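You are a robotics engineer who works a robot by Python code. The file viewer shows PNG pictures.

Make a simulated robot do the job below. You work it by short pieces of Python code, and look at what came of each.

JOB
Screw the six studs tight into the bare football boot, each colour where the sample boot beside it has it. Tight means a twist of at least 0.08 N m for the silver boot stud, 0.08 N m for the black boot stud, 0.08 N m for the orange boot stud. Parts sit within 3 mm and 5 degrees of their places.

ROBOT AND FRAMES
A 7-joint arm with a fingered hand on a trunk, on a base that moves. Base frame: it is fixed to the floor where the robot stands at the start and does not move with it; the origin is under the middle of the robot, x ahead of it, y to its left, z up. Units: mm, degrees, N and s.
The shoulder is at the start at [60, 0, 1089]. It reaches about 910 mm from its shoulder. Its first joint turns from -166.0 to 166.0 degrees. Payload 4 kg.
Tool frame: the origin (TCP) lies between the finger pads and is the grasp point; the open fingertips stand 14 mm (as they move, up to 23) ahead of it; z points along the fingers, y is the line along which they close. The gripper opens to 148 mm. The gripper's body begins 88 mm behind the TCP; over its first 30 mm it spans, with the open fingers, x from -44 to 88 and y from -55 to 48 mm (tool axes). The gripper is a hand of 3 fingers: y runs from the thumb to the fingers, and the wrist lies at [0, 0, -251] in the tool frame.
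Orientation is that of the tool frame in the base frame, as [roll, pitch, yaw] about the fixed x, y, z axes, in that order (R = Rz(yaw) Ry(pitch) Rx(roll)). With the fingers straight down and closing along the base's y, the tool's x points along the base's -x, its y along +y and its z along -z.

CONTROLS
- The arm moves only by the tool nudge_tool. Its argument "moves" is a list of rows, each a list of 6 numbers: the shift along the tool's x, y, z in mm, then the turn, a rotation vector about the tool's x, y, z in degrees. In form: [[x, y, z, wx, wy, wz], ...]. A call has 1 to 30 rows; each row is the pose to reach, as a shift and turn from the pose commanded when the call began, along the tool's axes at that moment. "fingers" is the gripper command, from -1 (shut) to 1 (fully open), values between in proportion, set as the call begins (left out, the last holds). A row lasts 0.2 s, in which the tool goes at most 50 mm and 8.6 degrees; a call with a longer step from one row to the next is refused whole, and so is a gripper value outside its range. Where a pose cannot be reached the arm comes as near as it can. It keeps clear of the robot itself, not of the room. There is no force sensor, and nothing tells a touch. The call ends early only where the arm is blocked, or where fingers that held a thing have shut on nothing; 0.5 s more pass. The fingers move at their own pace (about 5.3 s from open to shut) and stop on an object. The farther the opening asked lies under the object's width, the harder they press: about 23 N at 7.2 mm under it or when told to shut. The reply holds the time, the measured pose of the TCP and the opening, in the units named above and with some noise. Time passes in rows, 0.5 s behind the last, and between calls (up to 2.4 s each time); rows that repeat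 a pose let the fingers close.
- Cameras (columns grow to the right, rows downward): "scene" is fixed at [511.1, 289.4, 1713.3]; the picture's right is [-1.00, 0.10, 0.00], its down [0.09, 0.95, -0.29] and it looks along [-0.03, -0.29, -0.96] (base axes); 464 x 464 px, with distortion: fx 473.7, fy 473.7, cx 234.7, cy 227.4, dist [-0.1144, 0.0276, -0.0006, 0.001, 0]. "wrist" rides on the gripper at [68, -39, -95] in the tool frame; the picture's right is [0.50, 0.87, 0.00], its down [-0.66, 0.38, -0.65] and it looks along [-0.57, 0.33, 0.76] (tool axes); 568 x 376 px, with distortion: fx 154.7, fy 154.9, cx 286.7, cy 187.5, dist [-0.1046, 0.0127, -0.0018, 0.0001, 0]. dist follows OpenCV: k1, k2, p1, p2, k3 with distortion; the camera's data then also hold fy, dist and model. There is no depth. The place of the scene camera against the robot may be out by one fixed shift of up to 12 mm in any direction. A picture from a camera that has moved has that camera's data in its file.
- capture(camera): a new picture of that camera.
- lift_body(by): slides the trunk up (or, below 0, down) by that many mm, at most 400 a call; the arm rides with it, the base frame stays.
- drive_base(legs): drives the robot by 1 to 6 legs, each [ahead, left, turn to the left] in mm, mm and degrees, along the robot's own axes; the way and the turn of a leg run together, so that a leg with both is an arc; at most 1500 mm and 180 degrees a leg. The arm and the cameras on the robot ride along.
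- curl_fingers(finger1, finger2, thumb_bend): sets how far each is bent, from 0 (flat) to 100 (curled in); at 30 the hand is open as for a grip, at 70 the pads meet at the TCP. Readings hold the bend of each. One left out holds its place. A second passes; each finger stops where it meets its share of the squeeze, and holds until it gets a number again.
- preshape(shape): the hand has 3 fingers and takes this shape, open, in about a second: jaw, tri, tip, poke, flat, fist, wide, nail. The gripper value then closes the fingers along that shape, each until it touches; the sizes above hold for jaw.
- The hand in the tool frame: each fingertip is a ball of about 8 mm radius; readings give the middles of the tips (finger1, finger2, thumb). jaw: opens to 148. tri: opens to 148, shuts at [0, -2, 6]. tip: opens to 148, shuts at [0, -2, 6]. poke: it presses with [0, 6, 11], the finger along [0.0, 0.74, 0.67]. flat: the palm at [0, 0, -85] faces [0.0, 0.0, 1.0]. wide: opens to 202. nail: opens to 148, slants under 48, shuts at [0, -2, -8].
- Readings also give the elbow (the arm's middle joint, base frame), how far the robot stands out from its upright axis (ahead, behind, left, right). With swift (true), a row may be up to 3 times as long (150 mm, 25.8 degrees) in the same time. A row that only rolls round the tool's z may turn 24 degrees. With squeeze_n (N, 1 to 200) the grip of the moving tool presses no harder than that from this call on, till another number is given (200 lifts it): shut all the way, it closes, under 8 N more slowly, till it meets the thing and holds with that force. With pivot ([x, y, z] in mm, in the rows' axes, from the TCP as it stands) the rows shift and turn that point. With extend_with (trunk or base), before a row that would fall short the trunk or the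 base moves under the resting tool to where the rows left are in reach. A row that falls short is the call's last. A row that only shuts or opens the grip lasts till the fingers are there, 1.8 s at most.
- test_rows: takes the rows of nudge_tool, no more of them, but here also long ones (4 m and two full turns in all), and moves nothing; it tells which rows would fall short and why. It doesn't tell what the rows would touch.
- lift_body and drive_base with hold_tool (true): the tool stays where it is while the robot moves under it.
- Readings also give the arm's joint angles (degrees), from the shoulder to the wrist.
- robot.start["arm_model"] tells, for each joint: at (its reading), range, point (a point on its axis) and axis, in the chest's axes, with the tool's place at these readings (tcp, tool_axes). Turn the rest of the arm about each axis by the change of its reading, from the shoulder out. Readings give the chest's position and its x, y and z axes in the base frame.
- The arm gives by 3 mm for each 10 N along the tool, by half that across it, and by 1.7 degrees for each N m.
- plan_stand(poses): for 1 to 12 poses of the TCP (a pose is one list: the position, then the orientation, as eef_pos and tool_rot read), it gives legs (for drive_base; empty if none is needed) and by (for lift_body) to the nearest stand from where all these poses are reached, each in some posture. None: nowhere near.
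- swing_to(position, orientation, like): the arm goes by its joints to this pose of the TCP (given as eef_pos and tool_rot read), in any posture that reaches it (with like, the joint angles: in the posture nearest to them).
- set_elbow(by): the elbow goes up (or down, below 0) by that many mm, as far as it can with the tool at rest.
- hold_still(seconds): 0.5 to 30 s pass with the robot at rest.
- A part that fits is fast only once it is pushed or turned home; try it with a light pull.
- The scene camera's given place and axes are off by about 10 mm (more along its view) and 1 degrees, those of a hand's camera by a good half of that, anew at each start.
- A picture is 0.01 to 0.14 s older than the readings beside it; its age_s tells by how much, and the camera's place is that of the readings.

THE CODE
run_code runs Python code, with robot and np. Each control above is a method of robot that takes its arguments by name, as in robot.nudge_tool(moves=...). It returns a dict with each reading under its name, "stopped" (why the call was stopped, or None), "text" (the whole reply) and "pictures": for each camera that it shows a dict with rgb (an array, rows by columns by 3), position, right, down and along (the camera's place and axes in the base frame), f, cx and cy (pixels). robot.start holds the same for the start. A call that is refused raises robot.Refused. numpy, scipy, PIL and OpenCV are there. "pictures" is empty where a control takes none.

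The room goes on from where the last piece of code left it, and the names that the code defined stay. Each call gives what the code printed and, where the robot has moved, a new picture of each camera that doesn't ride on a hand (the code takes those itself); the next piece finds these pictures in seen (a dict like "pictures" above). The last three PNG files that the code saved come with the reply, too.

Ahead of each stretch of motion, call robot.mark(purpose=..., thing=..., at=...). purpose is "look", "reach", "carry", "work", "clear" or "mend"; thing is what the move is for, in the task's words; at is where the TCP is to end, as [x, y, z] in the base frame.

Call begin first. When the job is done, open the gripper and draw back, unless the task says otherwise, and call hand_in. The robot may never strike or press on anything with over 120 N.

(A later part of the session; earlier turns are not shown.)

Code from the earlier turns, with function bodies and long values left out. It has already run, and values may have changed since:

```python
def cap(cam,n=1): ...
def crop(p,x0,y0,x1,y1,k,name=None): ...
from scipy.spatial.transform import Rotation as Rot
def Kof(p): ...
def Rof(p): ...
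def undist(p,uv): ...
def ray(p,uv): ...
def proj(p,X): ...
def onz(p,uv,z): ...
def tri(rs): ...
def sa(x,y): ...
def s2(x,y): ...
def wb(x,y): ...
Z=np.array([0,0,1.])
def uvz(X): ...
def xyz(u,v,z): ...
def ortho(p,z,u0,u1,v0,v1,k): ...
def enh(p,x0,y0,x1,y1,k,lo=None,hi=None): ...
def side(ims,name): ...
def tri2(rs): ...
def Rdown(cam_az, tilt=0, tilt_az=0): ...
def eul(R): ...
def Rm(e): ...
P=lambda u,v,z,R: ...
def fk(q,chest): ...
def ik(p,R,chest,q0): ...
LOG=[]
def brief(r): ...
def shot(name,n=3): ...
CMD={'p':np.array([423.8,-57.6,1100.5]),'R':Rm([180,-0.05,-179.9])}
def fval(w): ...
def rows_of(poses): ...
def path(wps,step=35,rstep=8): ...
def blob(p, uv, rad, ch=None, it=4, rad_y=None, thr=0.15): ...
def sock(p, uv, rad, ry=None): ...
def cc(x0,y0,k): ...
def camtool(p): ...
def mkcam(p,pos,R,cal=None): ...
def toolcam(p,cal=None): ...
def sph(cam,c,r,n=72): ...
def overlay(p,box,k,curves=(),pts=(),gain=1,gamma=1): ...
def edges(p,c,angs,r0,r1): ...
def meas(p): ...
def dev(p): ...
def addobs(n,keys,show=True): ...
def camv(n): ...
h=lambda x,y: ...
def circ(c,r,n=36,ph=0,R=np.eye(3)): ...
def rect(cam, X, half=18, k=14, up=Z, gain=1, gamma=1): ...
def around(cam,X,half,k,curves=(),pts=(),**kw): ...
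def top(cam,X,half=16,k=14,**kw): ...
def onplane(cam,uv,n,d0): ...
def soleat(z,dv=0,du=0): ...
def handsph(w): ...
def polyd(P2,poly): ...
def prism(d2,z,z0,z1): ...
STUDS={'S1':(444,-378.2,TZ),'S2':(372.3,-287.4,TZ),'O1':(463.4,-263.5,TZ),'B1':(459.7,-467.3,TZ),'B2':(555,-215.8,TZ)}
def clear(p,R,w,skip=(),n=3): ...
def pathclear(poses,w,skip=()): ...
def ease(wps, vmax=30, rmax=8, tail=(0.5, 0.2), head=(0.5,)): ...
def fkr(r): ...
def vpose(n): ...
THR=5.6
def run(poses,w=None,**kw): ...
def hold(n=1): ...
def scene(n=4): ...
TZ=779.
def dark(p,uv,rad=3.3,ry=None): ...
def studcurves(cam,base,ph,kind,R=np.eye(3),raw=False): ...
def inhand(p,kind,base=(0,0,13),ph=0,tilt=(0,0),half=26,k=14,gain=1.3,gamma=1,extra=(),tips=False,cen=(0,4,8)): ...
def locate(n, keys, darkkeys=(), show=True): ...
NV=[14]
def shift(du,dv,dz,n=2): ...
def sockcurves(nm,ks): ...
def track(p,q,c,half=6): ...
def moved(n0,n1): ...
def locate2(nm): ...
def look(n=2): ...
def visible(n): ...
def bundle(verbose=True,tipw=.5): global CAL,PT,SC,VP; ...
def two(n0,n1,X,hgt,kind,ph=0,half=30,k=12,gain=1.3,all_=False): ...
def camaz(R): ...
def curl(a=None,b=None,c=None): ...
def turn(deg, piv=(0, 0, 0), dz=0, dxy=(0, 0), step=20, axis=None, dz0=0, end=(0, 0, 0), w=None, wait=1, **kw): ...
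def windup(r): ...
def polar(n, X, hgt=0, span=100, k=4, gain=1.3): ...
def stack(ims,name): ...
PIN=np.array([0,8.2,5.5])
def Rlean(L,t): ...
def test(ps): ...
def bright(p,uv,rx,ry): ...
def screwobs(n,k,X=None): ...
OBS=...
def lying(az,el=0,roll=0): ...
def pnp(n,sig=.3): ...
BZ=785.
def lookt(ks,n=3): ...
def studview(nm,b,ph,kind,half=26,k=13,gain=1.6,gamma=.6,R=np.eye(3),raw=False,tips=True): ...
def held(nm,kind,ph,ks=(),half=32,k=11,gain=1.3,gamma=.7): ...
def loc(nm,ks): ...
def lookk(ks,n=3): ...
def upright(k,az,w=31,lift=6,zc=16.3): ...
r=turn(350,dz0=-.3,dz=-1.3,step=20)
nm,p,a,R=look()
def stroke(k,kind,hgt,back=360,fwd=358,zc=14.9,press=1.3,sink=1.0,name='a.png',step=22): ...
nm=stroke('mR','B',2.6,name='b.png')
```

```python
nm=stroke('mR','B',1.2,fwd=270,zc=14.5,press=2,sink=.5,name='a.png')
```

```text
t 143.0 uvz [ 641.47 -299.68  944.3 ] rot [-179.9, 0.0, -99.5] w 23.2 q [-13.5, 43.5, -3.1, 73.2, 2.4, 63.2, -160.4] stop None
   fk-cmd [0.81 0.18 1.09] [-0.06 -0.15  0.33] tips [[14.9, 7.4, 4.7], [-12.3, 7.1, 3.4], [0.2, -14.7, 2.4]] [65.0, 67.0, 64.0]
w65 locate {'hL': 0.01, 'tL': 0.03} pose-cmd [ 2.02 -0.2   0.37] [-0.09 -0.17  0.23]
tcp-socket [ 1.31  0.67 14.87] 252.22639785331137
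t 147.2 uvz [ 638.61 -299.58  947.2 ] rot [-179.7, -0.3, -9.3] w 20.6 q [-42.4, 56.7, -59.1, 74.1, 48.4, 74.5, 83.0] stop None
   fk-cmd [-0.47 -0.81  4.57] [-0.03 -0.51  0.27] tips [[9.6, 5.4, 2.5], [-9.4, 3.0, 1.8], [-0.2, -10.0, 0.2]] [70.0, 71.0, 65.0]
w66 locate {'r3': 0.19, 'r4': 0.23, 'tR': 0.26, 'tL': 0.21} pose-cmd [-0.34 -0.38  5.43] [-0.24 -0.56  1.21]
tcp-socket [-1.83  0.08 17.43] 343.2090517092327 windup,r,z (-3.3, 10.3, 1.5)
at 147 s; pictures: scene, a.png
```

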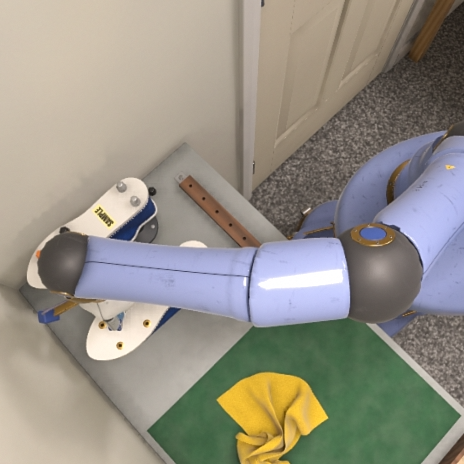

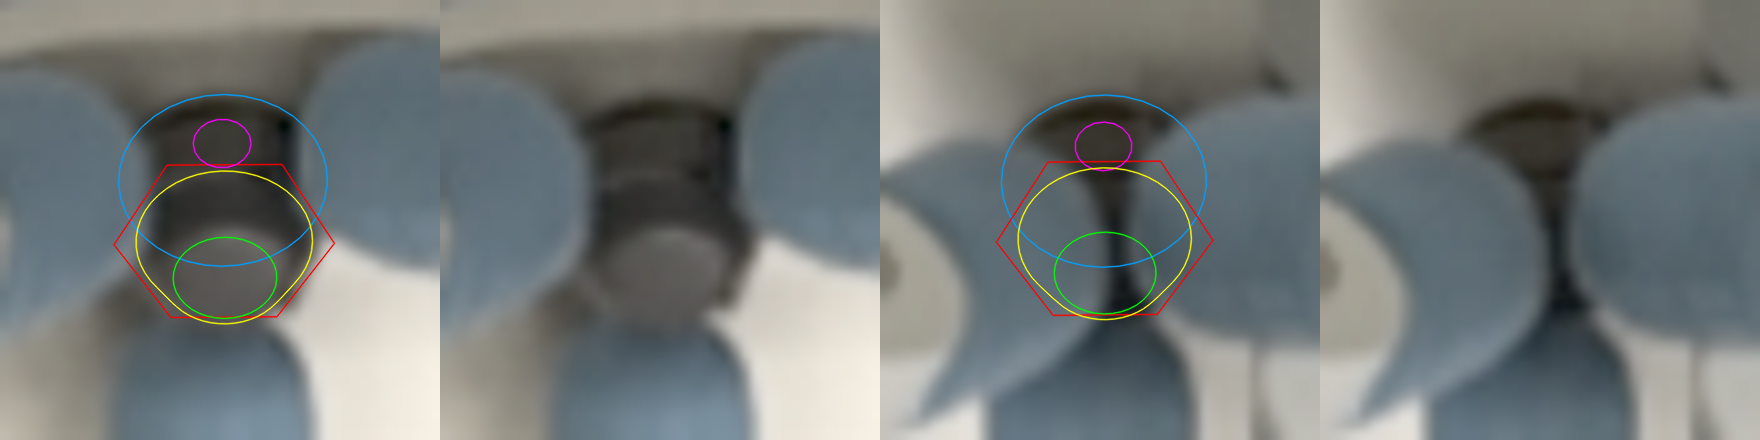

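```python
def radii(r): return np.array([np.hypot(*t[:2]) for t in r['fingertips']])
robot.mark(purpose='mend',thing='black boot stud',at=list(PT['mR']+15*Z))
r=run(shift(0,0,PT['mR'][2]+16-CMD['p'][2],1)*3,w=37);print(radii(r))
assert radii(r).min()>18.5
r=turn(-270,dz0=-1.2,step=23.9)
nm,p,a,R=look();e=uvz(a-PT['mR']);print('tcp-socket',e,camaz(R))
g=dict(half=20,k=11,gain=1.1,gamma=.6,tips=False)
side(studview('w60',PT['mR']+3.8*Z,0,'B',**g)[:1]+studview(nm,PT['mR']+.5*Z,camaz(R),'B',**g),'b.png');polar(nm,PT['mR'],.5).save('a.png')
```

```text
t 148.3 uvz [ 640.02 -299.42  945.  ] rot [-179.7, -0.1, -9.4] w 37.6 q [-42.4, 56.8, -59.0, 73.9, 48.3, 74.7, 83.2] stop None
   meas-cmd [ 0.58  0.1  -1.36] fk-cmd [ 0.4  -0.22  0.11] [ 0.08 -0.28  0.3 ] tips [[23.6, 13.5, 6.0], [-22.9, 13.1, 5.8], [-0.6, -27.0, 6.4]] chest [77.1, 48.7, 1089.7]
[27.19 26.38 27.01]
t 151.6 uvz [ 640.03 -298.92  945.4 ] rot [-179.8, 0.0, -99.3] w 36.9 q [-13.7, 43.2, -3.4, 73.9, 2.6, 62.8, -160.5] stop None
   fk-cmd [ 0.98  1.1  -0.28] [-0.1  -0.15  0.28] tips [[23.0, 13.2, 5.6], [-23.1, 13.2, 6.2], [-0.6, -27.0, 6.4]] [60.0, 60.0, 60.0]
w67 locate {'hL': 0.02, 'tL': 0.05} pose-cmd [1.4  0.56 0.17] [-0.1  -0.14  0.31]
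tcp-socket [-0.09  1.03 14.97] 252.3068390621316
at 152 s; pictures: scene, b.png, a.png
```

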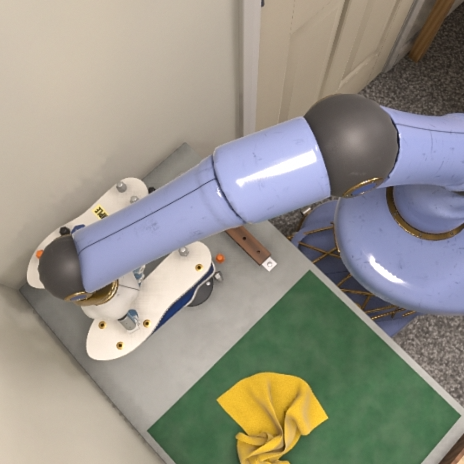

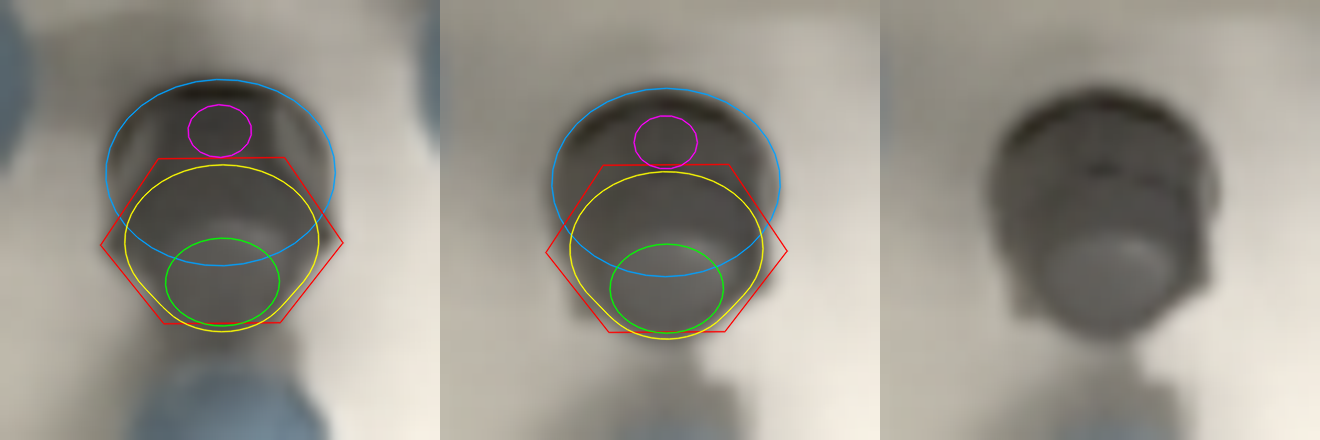

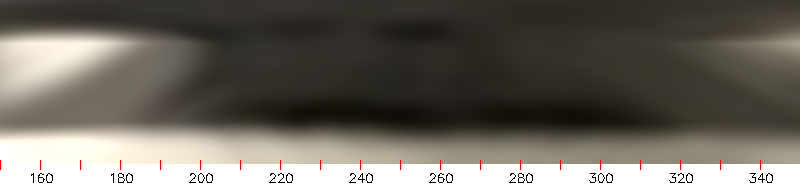

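```python
robot.mark(purpose='work',thing='black boot stud',at=list(PT['mR']+14*Z))
r=turn(21,dz0=-.5,dxy=(0,-.7),w=26,wait=0)
r=turn(230,w=0,wait=3,dz0=-1.5,dz=-.5,step=21)
def status(k):
    nm,p,a,R=look();print('tcp-socket',uvz(a-PT[k]),camaz(R),'windup,r,z',windup(LOG[-1]));return nm
nm=status('mR');ns=[nm]
if windup(r)[0]<15 and windup(r)[1]>12:
    r=turn(106,dz=-.6,step=17);ns.append(status('mR'))
side(sum([studview(n,PT['mR'],camaz(VP[n][1]),'B',**g) for n in ns],[]),'b.png')
```

```text
t 152.6 uvz [ 639.76 -298.45  945.7 ] rot [179.8, -0.1, -120.6] w 25.8 q [-17.3, 43.7, -9.6, 73.5, 7.4, 63.6, -142.3] stop None
   fk-cmd [0.37 1.31 0.28] [0.11 0.18 0.05] tips [[18.2, 10.4, 6.1], [-17.9, 9.9, 6.8], [0.4, -20.8, 5.3]] [63.0, 63.0, 63.0]
t 157.1 uvz [ 643.11 -302.76  945.3 ] rot [-179.8, -0.3, 9.4] w 8.5 q [-41.0, 55.8, -55.9, 73.3, 45.9, 73.3, 65.9] stop None
   fk-cmd [ 2.65 -1.97  1.99] [-0.01 -0.41 -0.09] tips [[12.5, -5.1, 5.0], [8.5, 7.2, -0.3], [0.7, -18.3, 5.1]] [70.0, 75.0, 64.0]
w68 locate {'r1': 0.42, 'r2': 0.06, 'hL': 1.25, 'tR': 0.08, 'tL': 1.04} pose-cmd [ 3.66 -1.76  1.62] [ 0.09 -0.86  0.45]
tcp-socket [ 2.17 -1.99 13.92] 1.4531364259500508 windup,r,z (39.8, 10.8, 3.3)
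at 157 s; pictures: scene, b.png
```

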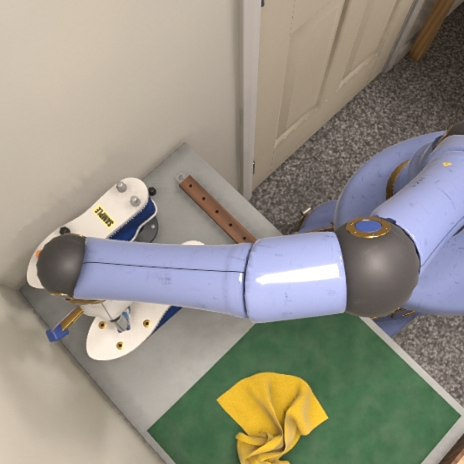

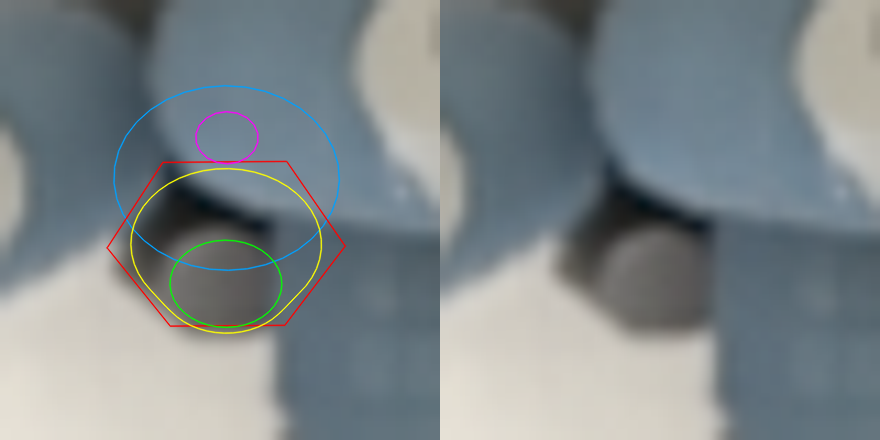

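```python
r=run(shift(0,0,PT['mR'][2]+23-CMD['p'][2],2)+shift(0,0,PT['mR'][2]+23-CMD['p'][2],1)*3,w=34);print(radii(r))
assert radii(r).min()>18.5
r=turn(-75,dz0=-8,step=23.9)
nm=status('mR')
side(studview(nm,PT['mR'],camaz(VP[nm][1]),'B',**g),'b.png');polar(nm,PT['mR'],0).save('a.png')
```

```text
t 158.2 uvz [ 640.8  -297.62  954.3 ] rot [-179.8, 0.1, 9.3] w 33.5 q [-41.1, 55.1, -56.2, 72.9, 45.1, 74.6, 66.5] stop None
   meas-cmd [1.36 2.6  0.94] fk-cmd [0.67 0.58 0.14] [ 0.16  0.03 -0.19] tips [[22.2, 13.6, 7.0], [-22.0, 13.6, 5.8], [0.0, -26.0, 6.6]] chest [77.0, 48.7, 1089.9]
[26.03 25.86 26.  ]
t 159.8 uvz [ 640.13 -300.4   945.5 ] rot [-179.9, -0.1, 84.5] w 33.6 q [-34.4, 49.7, -41.0, 73.3, 32.7, 68.7, -2.7] stop None
   fk-cmd [ 0.49 -0.29  0.7 ] [ 0.22 -0.03  0.32] tips [[22.2, 13.6, 7.0], [-22.8, 12.2, 5.6], [-0.5, -24.7, 6.2]] [61.0, 61.0, 61.0]
w69 locate {'r6': 0.04, 'hL': 0.05, 'mL': 0.09, 'tR': 1.16, 'tL': 0.52} pose-cmd [0.99 0.47 0.77] [ 0.09  0.01 -0.83]
tcp-socket [-0.5   0.24 15.77] 75.1695786060928 windup,r,z (-0.8, 25.5, 6.3)
at 160 s; pictures: scene, b.png, a.png
```

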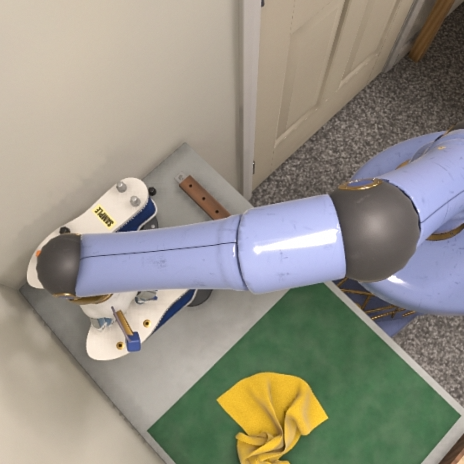

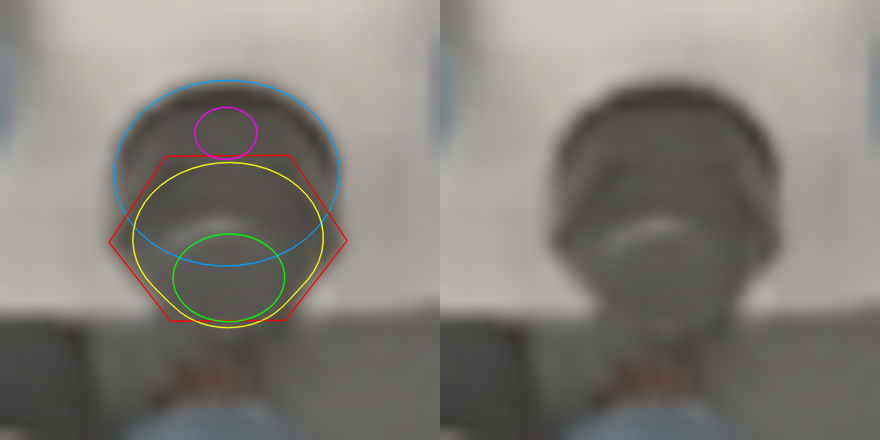

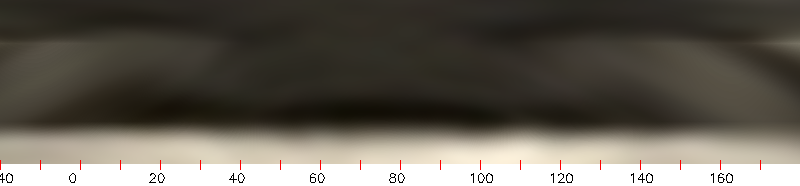

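```python
def release(k,w=35,zc=16):
    r=run(shift(0,0,PT[k][2]+zc-CMD['p'][2],1)*2,w=w)
    if radii(r).min()<18.5: r=run(hold(2),w=w+8)
    assert radii(r).min()>18.5,radii(r)
def twist(k,kind,deg=45,back=None,press=2.5,name='a.png',pre=0,w=35):
    n0='w%d'%NV[0];a,R=VP[n0];e=uvz(a-PT[k])
    r=turn(pre if pre else .01,dz0=14.3-e[2],dxy=-.7*e[:2],w=25,wait=0)
    r=turn(deg,w=0,wait=4,dz0=-press,step=12);print('WINDUP',windup(r))
    release(k,w)
    turn(-(deg+pre) if back is None else -back,step=20)
    nm=status(k)
    g=dict(half=18,k=11,gain=1.1 if kind!='S' else 1.3,gamma=.6 if kind=='B' else 1,tips=False);ph=camaz(R)-pre
    side(studview(n0,PT[k],ph,kind,**g)+studview(nm,PT[k],ph,kind,**g),name);return nm
nm=twist('mR','B')
```

```text
t 160.8 uvz [ 640.05 -300.34  944.8 ] rot [-179.8, -0.2, 84.3] w 24.6 q [-34.4, 49.9, -41.0, 73.2, 32.8, 68.6, -2.4] stop None
   fk-cmd [ 0.84 -0.08  0.88] [ 0.17 -0.04  0.05] tips [[16.5, 10.1, 5.1], [-16.4, 9.8, 6.3], [0.4, -20.1, 6.0]] [64.0, 64.0, 63.0]
t 163.7 uvz [ 640.11 -299.62  944.  ] rot [179.9, 0.1, 39.6] w 15.1 q [-38.5, 53.0, -49.7, 73.3, 39.9, 71.2, 38.6] stop None
   fk-cmd [-0.12 -0.16  3.92] [-0.11  0.08  0.22] tips [[13.7, 1.3, 3.5], [-8.3, 16.3, 5.1], [0.2, -14.5, 5.4]] [68.0, 67.0, 66.0]
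WINDUP (20.4, 15.3, 4.7)
t 164.6 uvz [ 639.24 -300.72  947.8 ] rot [-179.7, 0.1, 39.5] w 27.4 q [-38.3, 52.8, -49.6, 73.0, 39.9, 71.7, 38.7] stop None
   meas-cmd [-0.54 -0.34  1.44] fk-cmd [0.07 0.07 1.52] [0.22 0.01 0.14] tips [[17.4, 4.9, 3.5], [-12.7, 16.9, 6.5], [0.4, -20.0, 5.0]] chest [76.4, 48.6, 1089.6]
t 165.4 uvz [ 639.43 -300.49  947.7 ] rot [-179.7, 0.1, 39.5] w 43.9 q [-38.3, 52.8, -49.6, 73.0, 39.9, 71.7, 38.7] stop None
   meas-cmd [-0.36 -0.1   1.34] fk-cmd [0.19 0.26 1.52] [0.22 0.01 0.16] tips [[26.3, 15.2, 5.3], [-25.1, 14.8, 6.2], [0.2, -28.3, 5.8]] chest [76.4, 48.7, 1089.6]
t 166.9 uvz [ 639.16 -300.02  947.5 ] rot [-179.7, 0.1, 84.3] w 43.9 q [-34.5, 49.8, -41.1, 73.2, 32.6, 68.9, -2.3] stop None
   fk-cmd [0.29 0.86 0.92] [0.19 0.22 0.05] tips [[26.3, 15.2, 5.3], [-25.1, 14.8, 6.2], [0.2, -28.3, 5.8]] [58.0, 59.0, 58.0]
w70 locate {'r6': 0.05, 'hL': 0.13, 'mL': 0.34, 'tR': 8.96, 'tL': 0.12} pose-cmd [0.61 1.08 0.85] [ 0.08  0.24 -0.13]
tcp-socket [-0.53  0.68 16.85] 75.85751064241477 windup,r,z (0.0, 29.3, 5.8)
at 167 s; pictures: scene, a.png
```

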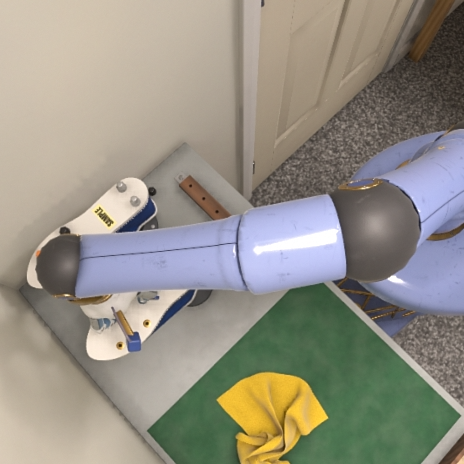

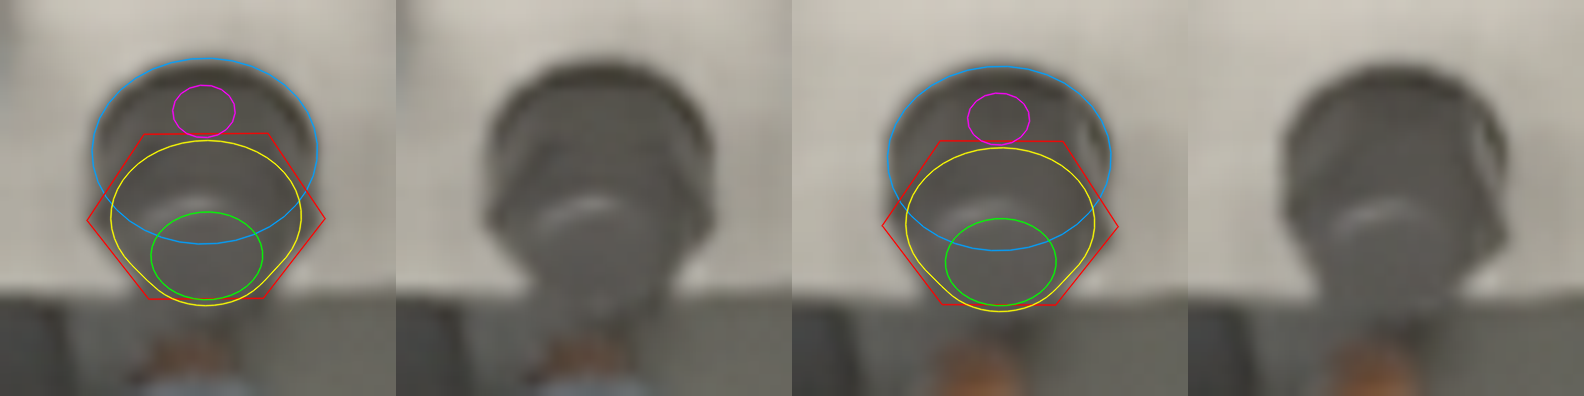

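```python
nm=twist('mR','B',deg=80,pre=4,press=1.5,w=42,name='b.png')
```

```text
t 167.7 uvz [ 639.89 -299.58  943.2 ] rot [-179.9, -0.2, 80.3] w 29.9 q [-35.6, 50.5, -43.2, 73.5, 34.6, 69.0, 0.7] stop None
   fk-cmd [ 0.16  1.62 -0.09] [ 0.1  -0.08 -0.07] tips [[17.2, 9.9, 4.1], [-17.2, 9.8, 3.7], [-0.2, -21.8, 5.4]] [64.0, 64.0, 62.0]
t 170.5 uvz [ 642.18 -298.46  945.9 ] rot [-179.9, -0.1, 0.5] w 23.1 q [-41.3, 56.0, -56.7, 73.3, 46.3, 74.1, 74.5] stop None
   fk-cmd [-0.55  1.69  2.86] [ 0.13 -0.12  0.15] tips [[12.3, -3.9, 0.9], [-2.3, 12.3, 0.4], [-0.1, -9.1, -1.1]] [71.0, 71.0, 65.0]
WINDUP (36.4, 11.0, 0.1)
t 171.3 uvz [ 640.6  -300.78  945.5 ] rot [-180.0, 0.0, 0.3] w 42.3 q [-41.3, 56.1, -56.7, 73.1, 46.2, 74.1, 74.8] stop None
   meas-cmd [ 0.44  0.09 -0.86] fk-cmd [ 1.06  0.19 -1.46] [ 0.01 -0.03 -0.01] tips [[24.5, 14.4, 6.3], [-24.9, 14.7, 6.0], [-0.2, -30.1, 6.6]] chest [77.1, 48.7, 1088.5]
t 173.0 uvz [ 640.16 -300.68  945.8 ] rot [179.9, 0.1, 84.6] w 42.3 q [-34.8, 49.8, -41.5, 73.5, 32.9, 68.5, -2.7] stop None
   fk-cmd [ 0.02  0.21 -1.83] [-0.08 -0.03  0.24] tips [[24.5, 14.4, 6.3], [-24.9, 14.7, 6.0], [-0.2, -29.6, 6.1]] [59.0, 59.0, 59.0]
w71 locate {'hL': 0.06, 'mL': 0.32, 'tR': 7.85, 'tL': 0.13} pose-cmd [ 0.62  1.05 -0.9 ] [0.01 0.1  0.17]
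tcp-socket [-0.15  0.17 15.1 ] 76.1576303615892 windup,r,z (0.2, 29.0, 6.1)
at 173 s; pictures: scene, b.png
```

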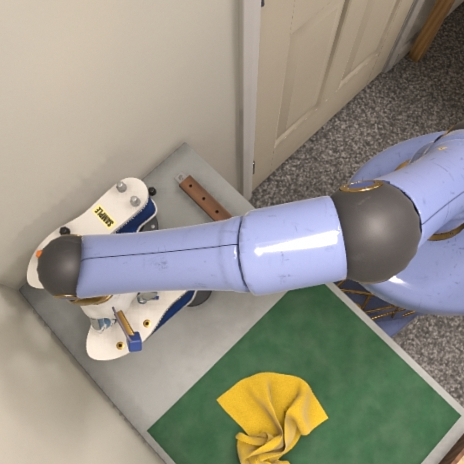

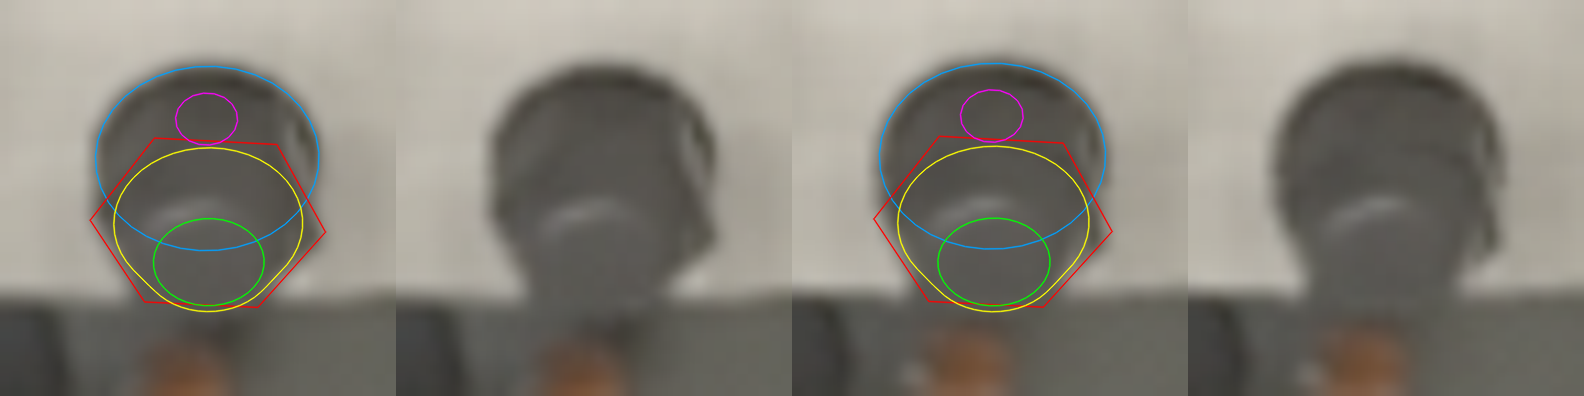

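```python
STUDS['Ba']=(*uvz(PT['mR'])[:2],930.)
X,e_=tri([ray(camv('w53'),OBS['w53']['O1']),ray(camv('w4'),OBS['w4']['O1']),ray(camv('w3'),OBS['w3']['O1']),ray(SC,OBS['S']['O1']),ray(camv('w7'),cc(295,90,16)(1107-720,212))]);print(uvz(X),e_)
bO1=X*[1,1,0]+BZ*Z;STUDS['O1']=(*uvz(X)[:2],TZ)
Rg=Rlean(182,50);tg=bO1+6*Z-Rg@PIN;print(clear(tg,Rg,27,('O1',)))
p0=CMD['p'].copy()
ps=ease([(p0+25*Z,Rdown(66),14),(xyz(570,-285,990),Rdown(15,14,182)),(xyz(470,-270,990),Rdown(-30,30,182)),(xyz(425,-266,935),Rdown(-52,42,182)),(tg+xyz(-30,-1,60),Rdown(-58,49,182)),(tg+xyz(-20,-.7,22),Rg,14)],vmax=32,rmax=8.4)
print(len(ps),pathclear(ps,28,('Ba',)))
def arm(ps):
    q=np.array(LOG[-1]['joint angles']);ch=np.array(LOG[-1]['chest position'])
    for i,(p_,R_) in enumerate(ps):
        q,e=ik(p_,R_,ch,q)
        if i%5==4 or i==len(ps)-1:print(i,q.round(),round(e,1),'elbow',uvz(fk(q,ch)[2][3]).round(),'wrist',uvz(fk(q,ch)[2][5]).round())
arm(ps);ok=test(ps)
```

```text
[ 461.74 -263.8   798.12] [0.7, 0.8, 0.3, 0.6, 0.4]
[(1.2, 'table', 'f0 z6'), (1.4, 'bare', 'f2 z-12'), (3.6, 'rack', 'f1 z-33')]
24 [(4.1, 'bare', 'f0 z6'), (14.6, 'O1', 'f1 z6'), (18.6, 'rack', 'f1 z-7'), (20.0, 'Sa', 'f1 z6')]
4 [-40.  42. -49.  86.  39.  66.  20.] 0.0 elbow [ 381.  -67. 1324.] wrist [ 585. -302. 1229.]
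9 [-49.  28. -59. 111.  49.  52.  42.] 0.0 elbow [ 316.  -44. 1376.] wrist [ 472. -289. 1229.]
14 [-50.  11. -66. 136.  67.  40.  48.] 0.0 elbow [ 224.  -63. 1416.] wrist [ 329. -275. 1192.]
19 [-17.  46. -45. 147. 115.  78.  13.] 0.8 elbow [ 372. -166. 1303.] wrist [ 244. -272. 1023.]
23 [-15.  54. -39. 144. 122.  81.   9.] 0.0 elbow [ 394. -184. 1263.] wrist [ 251. -271.  984.]
would fall short: row 18, 19 (row 18: joint 4 at its end (1 is at the shoulder); short by 9.0 mm and 2.0 degrees; another posture of the arm reaches the last pose; with extend_with the robot looks for a place from which the rows are in reach)
fingertips at the last pose, as now bent (base frame): [[524.0, 46.0, 808.0], [491.0, 84.0, 807.0], [529.0, 83.0, 841.0]]
at 173 s; pictures: scene
```

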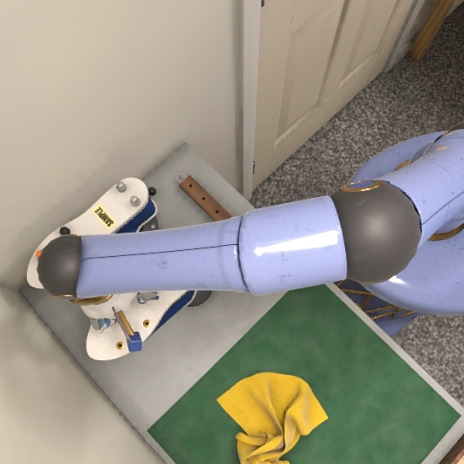

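```python
ps=ease([(p0+25*Z,Rdown(66),14),(xyz(570,-305,992),Rdown(15,14,182)),(xyz(470,-312,990),Rdown(-30,29,182)),(xyz(428,-305,935),Rdown(-52,41,182)),(tg+xyz(-28,-18,60),Rdown(-58,48,182)),(tg+xyz(-20,-.7,22),Rg,14)],vmax=32,rmax=8.4)
print(len(ps),pathclear(ps,35,('Ba',)))
robot.mark(purpose='reach',thing='orange boot stud',at=list(tg))
if test(ps):
    r=run(ps,w=27,squeeze_n=7)
    nm,p,a,R=lookt([]);crop(p,0,0,568,376,2,'a.png');side(studview(nm,bO1,32,'O',gain=1.2,gamma=1,half=22,k=11),'b.png')
```

```text
24 [(4.2, 'bare', 'f0 z6'), (16.5, 'O1', 'f1 z6'), (17.1, 'rack', 'f1 z-7'), (21.6, 'Sa', 'f1 z6')]
every row is in reach
fingertips at the last pose, as now bent (base frame): [[524.0, 46.0, 808.0], [491.0, 84.0, 807.0], [529.0, 83.0, 841.0]]
t 178.2 uvz [ 442.94 -262.59  822.8 ] rot [-130.3, 0.2, -49.6] w 27.3 q [-12.0, 52.3, -35.9, 144.2, 121.6, 78.4, 8.0] stop None
   meas-cmd [ 0.14  1.86 -0.02] fk-cmd [ 1.47  0.94 -1.09] [0.07 0.21 0.04] tips [[17.4, 10.9, 4.2], [-18.4, 11.4, 5.4], [-0.6, -20.3, 6.5]] chest [77.2, 48.7, 1088.5]
w72
at 178 s; pictures: scene, a.png, b.png
```

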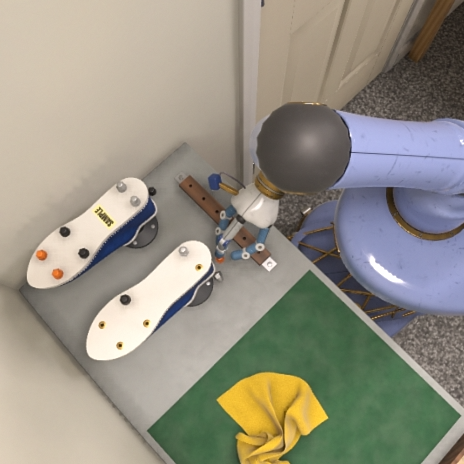

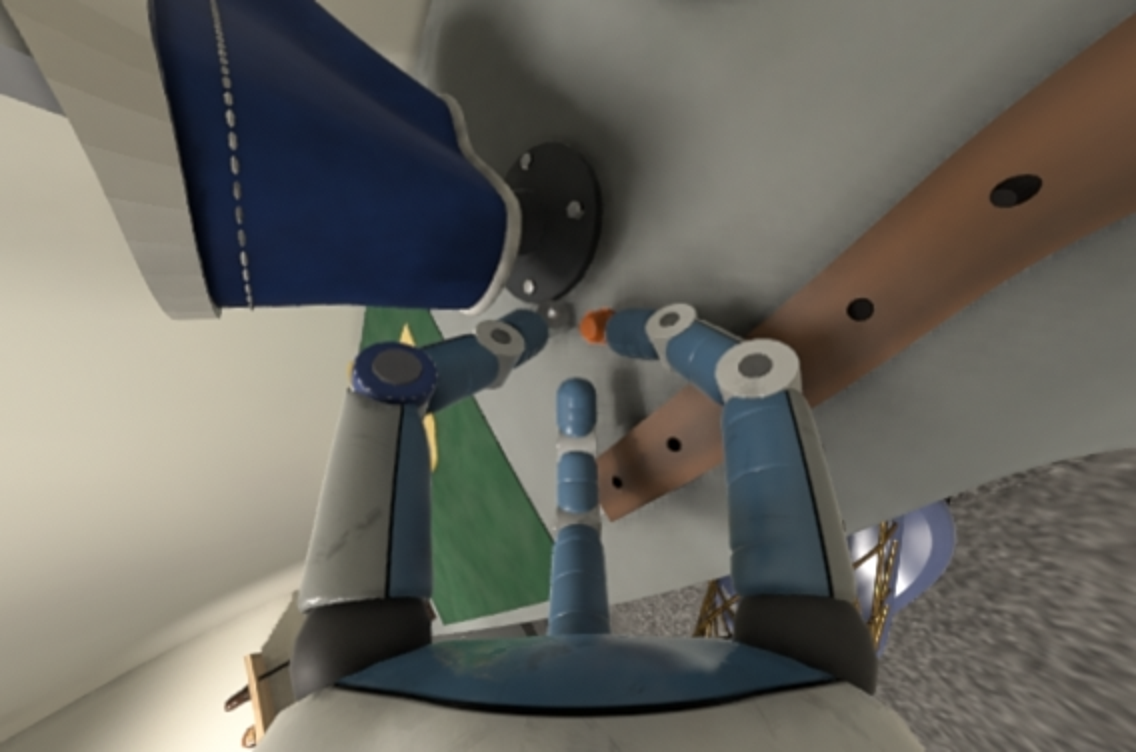

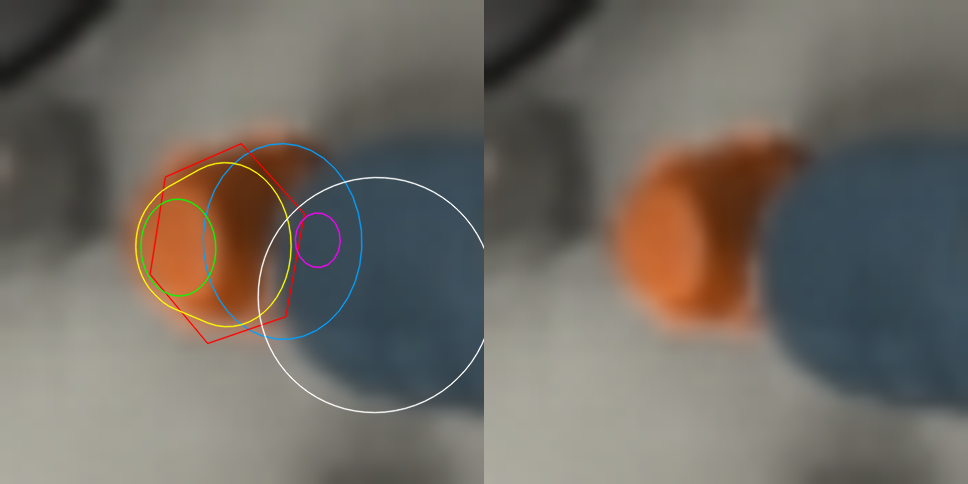

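```python
KS=['r3','r5','r6','bFL','bFR'];a,R=loc(nm,KS);cam=camv(nm)
def orange_top(cam,b,H):
    c=proj(cam,b+H*Z)[0];return c
ims=studview(nm,bO1,32,'O',gain=1.2,gamma=1,half=20,k=11,tips=False)[:1]
off=(a-CMD['p'])*[1,1,0]*.7
r=run(ease([(tg-off+xyz(-9,-.3,7),Rg),(tg-off+xyz(-.5,0,0),Rg)],vmax=8))
nm,p,a,R=lookk(['r5','r6','bFR']);print('pinch point in tool',R.T@(bO1+6*Z-a))
side(ims+studview(nm,bO1,32,'O',gain=1.2,gamma=1,half=24,k=11),'a.png')
```

```text
pnp {'r3': 0.1, 'r5': 0.04, 'r6': 0.07, 'bFL': 0.1, 'bFR': 0.41} pose-cmd [ 0.9   1.42 -0.77]
t 179.9 uvz [ 461.49 -264.77  800.9 ] rot [-130.3, 0.2, -49.6] w 27.3 q [-12.4, 55.8, -32.5, 140.7, 125.8, 77.5, 8.4] stop None
   meas-cmd [-0.18 -0.02  0.08] fk-cmd [ 0.48 -0.82 -0.7 ] [0.02 0.29 0.01] tips [[17.4, 10.9, 4.2], [-18.4, 9.5, 5.5], [-0.6, -20.3, 6.5]] chest [77.0, 48.7, 1088.5]
w73 pnp {'r5': 0.11, 'r6': 0.21, 'bFR': 0.14} pose-cmd [ 0.    0.74 -1.34]
pinch point in tool [-0.17  6.41  5.56]
at 180 s; pictures: scene, a.png
```

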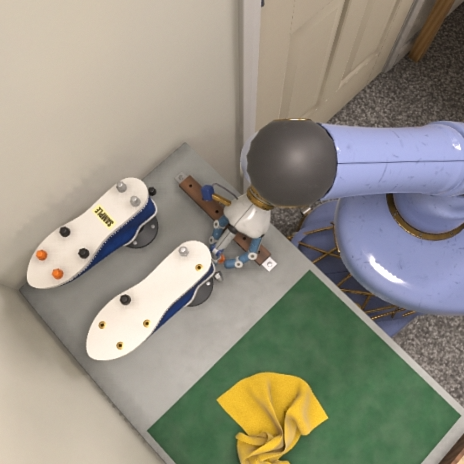

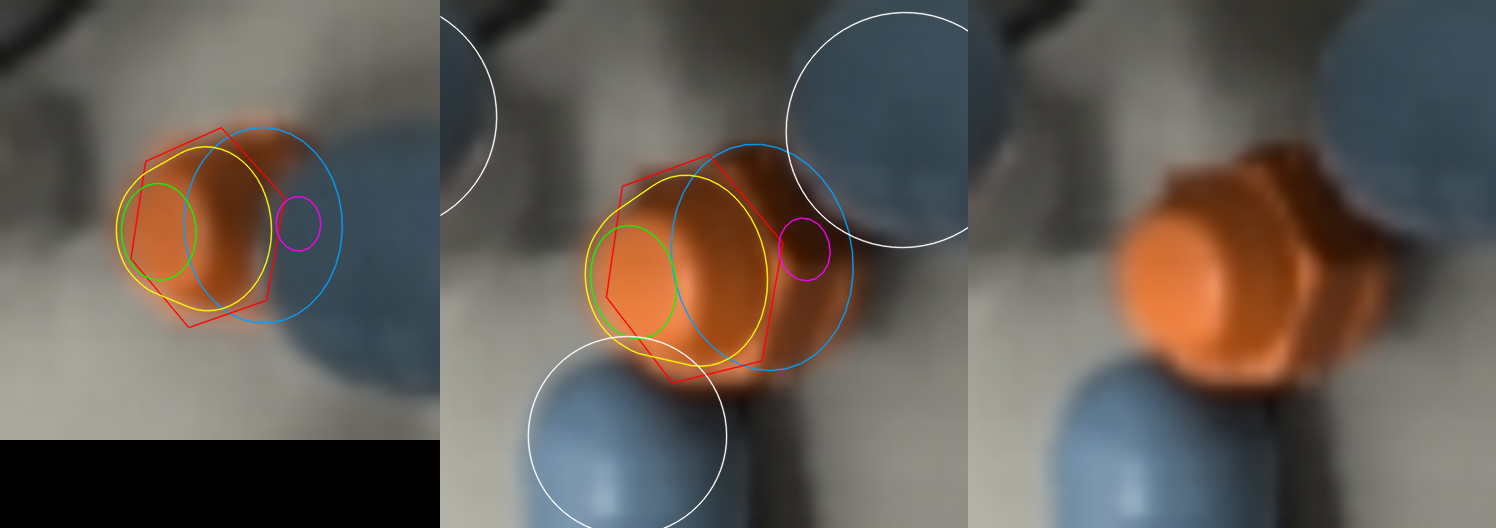

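```python
r=run(shift(.8,0,1.1,1)*4,w=13.5)
n0=nm;nm,p,a,R=lookk(['r5','r6','bFR']);print('pinch point in tool',R.T@(bO1+6*Z-a),r['bend'])
HB=R.T@(bO1-a)+[0,-1.5,0];HR=R.T.copy()
side(held(nm,'O',24,half=24,k=13,gain=1.2,gamma=1),'b.png')
```

```text
t 181.0 uvz [ 461.74 -264.46  801.1 ] rot [-130.3, 0.2, -49.6] w 17.9 q [-12.4, 55.7, -32.5, 140.7, 125.7, 77.4, 8.4] stop None
   meas-cmd [-0.73  0.29 -0.82] fk-cmd [-0.14 -0.74 -1.55] [0.01 0.32 0.08] tips [[13.8, 4.9, 5.2], [-14.4, 6.1, 4.3], [-0.4, -10.7, 4.1]] chest [77.1, 48.7, 1088.5]
w74 pnp {'r5': 0.06, 'r6': 0.15, 'bFR': 0.08} pose-cmd [-0.04  0.37 -1.67]
pinch point in tool [-0.57  7.47  5.49] [67.0, 66.0, 66.0]
at 181 s; pictures: scene, b.png
```

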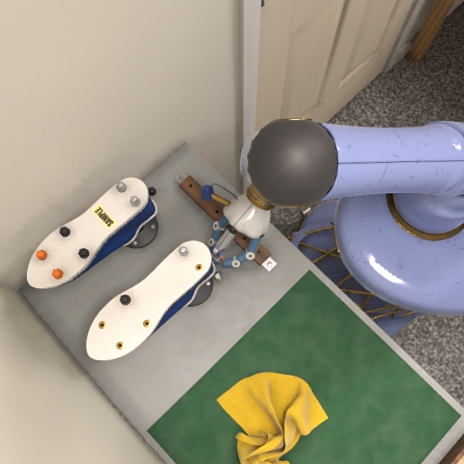

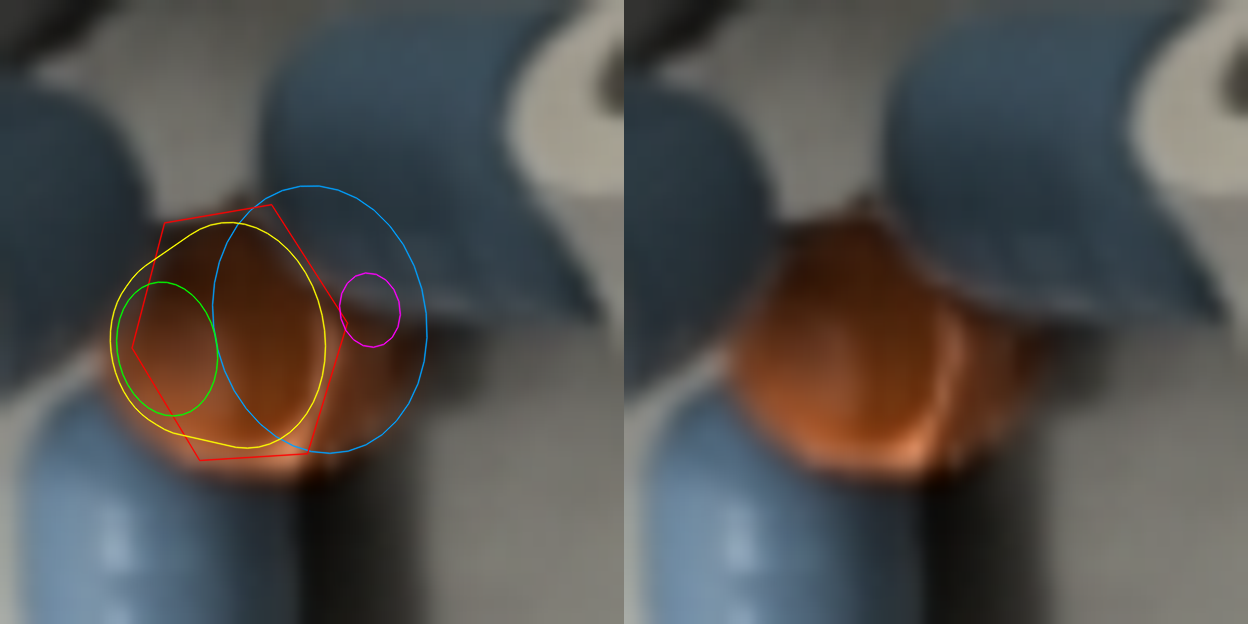

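```python
del STUDS['O1']
HB=HB+[-.65,0,-.45];TIP=HB-THR*HR[:,2]
p0=CMD['p'].copy();hv=PT['tR']+xyz(-2,3,13)-Rg@TIP
robot.mark(purpose='carry',thing='orange boot stud',at=list(PT['tR']-Rg@TIP))
ps=ease([(p0+xyz(-3,0,4),None,5),(p0+xyz(-17,-3,22),None,14),(xyz(440,-305,880),None),(xyz(445,-320,950),None),(xyz(490,-320,990),None),(xyz(660,-298,990),None),(hv,None,16)],vmax=34)
print(len(ps),pathclear(ps,14),clear(hv-14.5*Z,Rg,27))
if test(ps):
    r=run(ps);nm,p,a,R=look();print('tip-socket',uvz(a+R@TIP-PT['tR']))
    crop(p,0,0,568,376,2,'a.png');side(held(nm,'O',24,['tR'],half=24,k=13,gain=1.2,gamma=1),'b.png')
```

```text
19 [(5.4, 'table', 'f0 z6'), (5.9, 'bare', 'f2 z-12'), (6.5, 'rack', 'f1 z-33'), (23.9, 'Sa', 'f1 z6')] [(-2.3, 'bare', 'f0 z6'), (18.8, 'Ba', 'f0 z-27'), (46.1, 'sample', 'f0 z-44')]
every row is in reach
fingertips at the last pose, as now bent (base frame): [[737.0, 190.0, 956.0], [718.0, 211.0, 955.0], [736.0, 206.0, 969.0]]
t 185.2 uvz [ 696.3  -293.07  961.5 ] rot [-129.7, 0.0, -49.6] w 18.1 q [-34.1, 39.9, -39.7, 107.9, 107.4, 47.3, 61.4] stop None
   meas-cmd [ 1.81  2.28 -1.27] fk-cmd [ 2.96  1.49 -1.09] [ 0.15 -0.3   0.01] tips [[13.8, 5.8, 4.8], [-13.8, 5.9, 5.9], [-0.1, -11.3, 2.8]] chest [77.1, 48.8, 1088.4]
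w75 locate {'mL': 0.03} pose-cmd [ 3.23  2.05 -0.86] [ 0.13 -0.3  -0.06]
tip-socket [ 1.33  5.09 12.15]
at 185 s; pictures: scene, a.png, b.png
```

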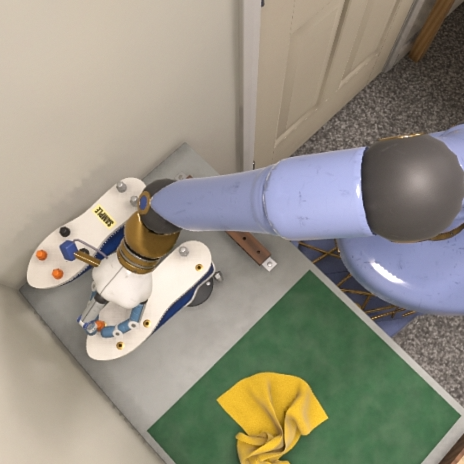

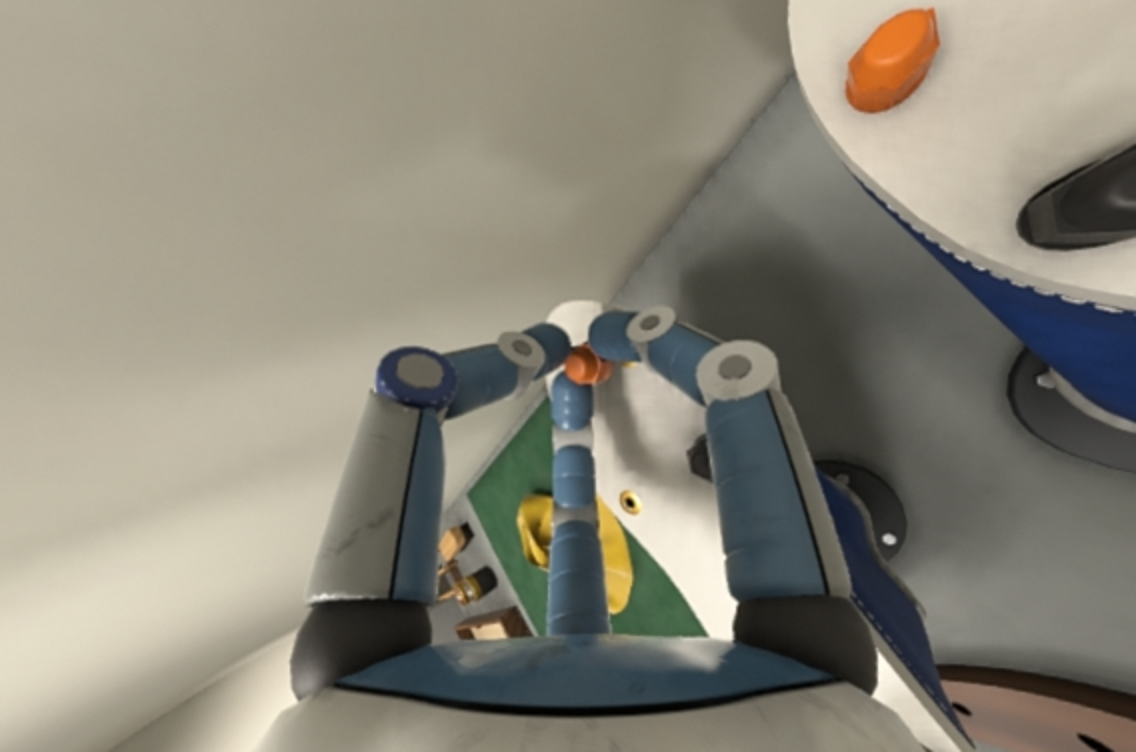

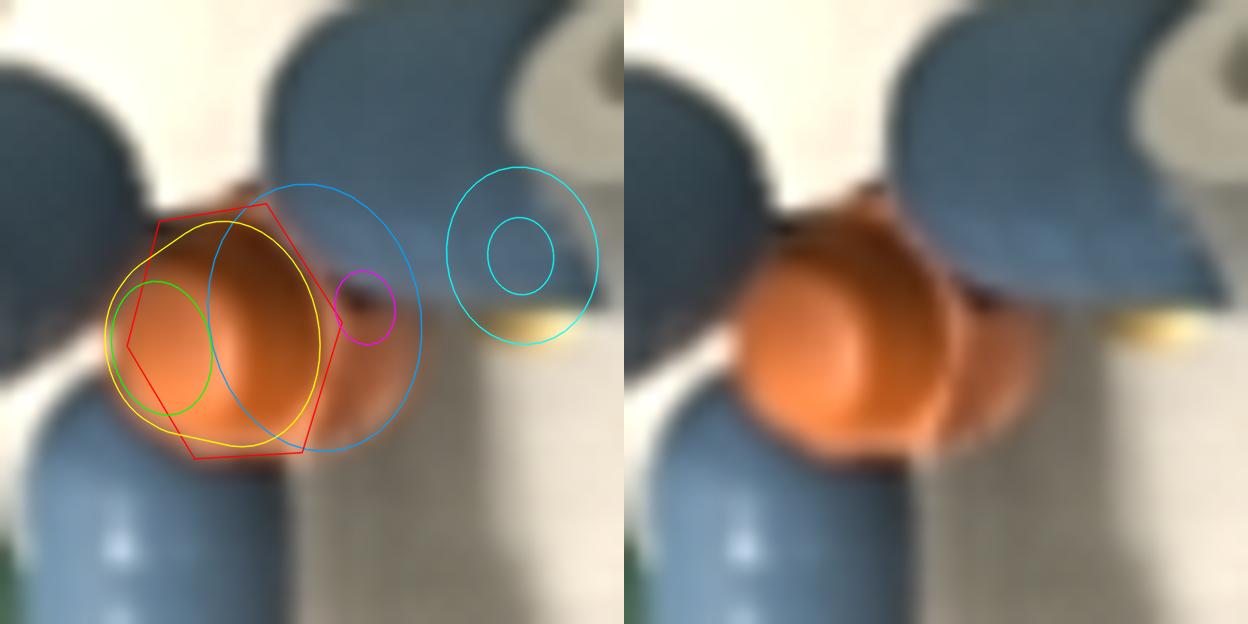

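```python
def swivel(deg):
    # turn the held stud about the pinch axis, positive toward the tool axis for a stud leaning to the thumb
    global HB,HR,TIP
    c=HB+6*HR[:,2];Q=Rot.from_rotvec([deg,0,0],degrees=True).as_matrix();HR=Q@HR;HB=c-6*HR[:,2];TIP=HB-THR*HR[:,2]
print(HR[:,2]);HB=HB+[.15,.15,0];swivel(3);print(HR[:,2])
c=proj(camv(nm),PT['tR'])[0]+[.3,0];loc(nm,['mL','bFR']);OBS[nm]['tR']=c;a,R=pnp(nm,.2)
def aim(k,a,R,hgt):
    # commanded pose that puts the held stud upright with its tip hgt over the socket
    ax=R@HR[:,2];Q=Rot.from_rotvec(np.cross(ax,Z)/max(1e-9,np.linalg.norm(np.cross(ax,Z)))*np.arccos(np.clip(ax@Z,-1,1))).as_matrix()
    return CMD['p']+(PT[k]+hgt*Z-Q@R@TIP-a),Q@CMD['R']
t1,R1=aim('tR',a,R,2.5)
r=run(ease([(t1+4*Z,R1),(t1,R1)],vmax=4))
n0=nm;nm,p,a,R=lookk(['mL','bFR']);e=uvz(a+R@TIP-PT['tR']);print('tip-socket',e);moved(n0,nm)
side(held(nm,'O',24,['tR'],half=24,k=11,gain=1.2,gamma=1)+[crop(p,260,140,460,300,3)],'a.png')
```

```text
[-0.   -0.76 -0.65]
[-0.   -0.73 -0.69]
pnp {'mL': 0.06, 'bFR': 0.05} pose-cmd [ 3.17  2.14 -0.8 ]
pnp {'mL': 0.03, 'bFR': 0.03, 'tR': 0.06} pose-cmd [ 3.24  2.19 -0.75]
t 186.4 uvz [ 695.87 -297.96  953.8 ] rot [-133.9, 0.1, -49.6] w 17.8 q [-34.1, 41.0, -40.2, 105.0, 100.6, 45.6, 68.0] stop None
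   meas-cmd [1.95 2.48 0.69] fk-cmd [ 2.22  0.88 -0.65] [ 0.01 -0.02 -0.  ] tips [[13.8, 5.8, 4.8], [-15.1, 6.4, 5.1], [-0.1, -11.3, 2.8]] chest [77.2, 48.8, 1088.4]
w76 pnp {'mL': 0.08, 'bFR': 0.05} pose-cmd [2.15 1.78 0.1 ]
tip-socket [-1.18 -0.43  3.35]
moved {'thumbdip': [-0.1, 0.1, 1.0], 'f1dip': [-0.13, 0.1, 0.99], 'studtop': [-0.03, 0.04, 0.99]}
at 186 s; pictures: scene, a.png
```

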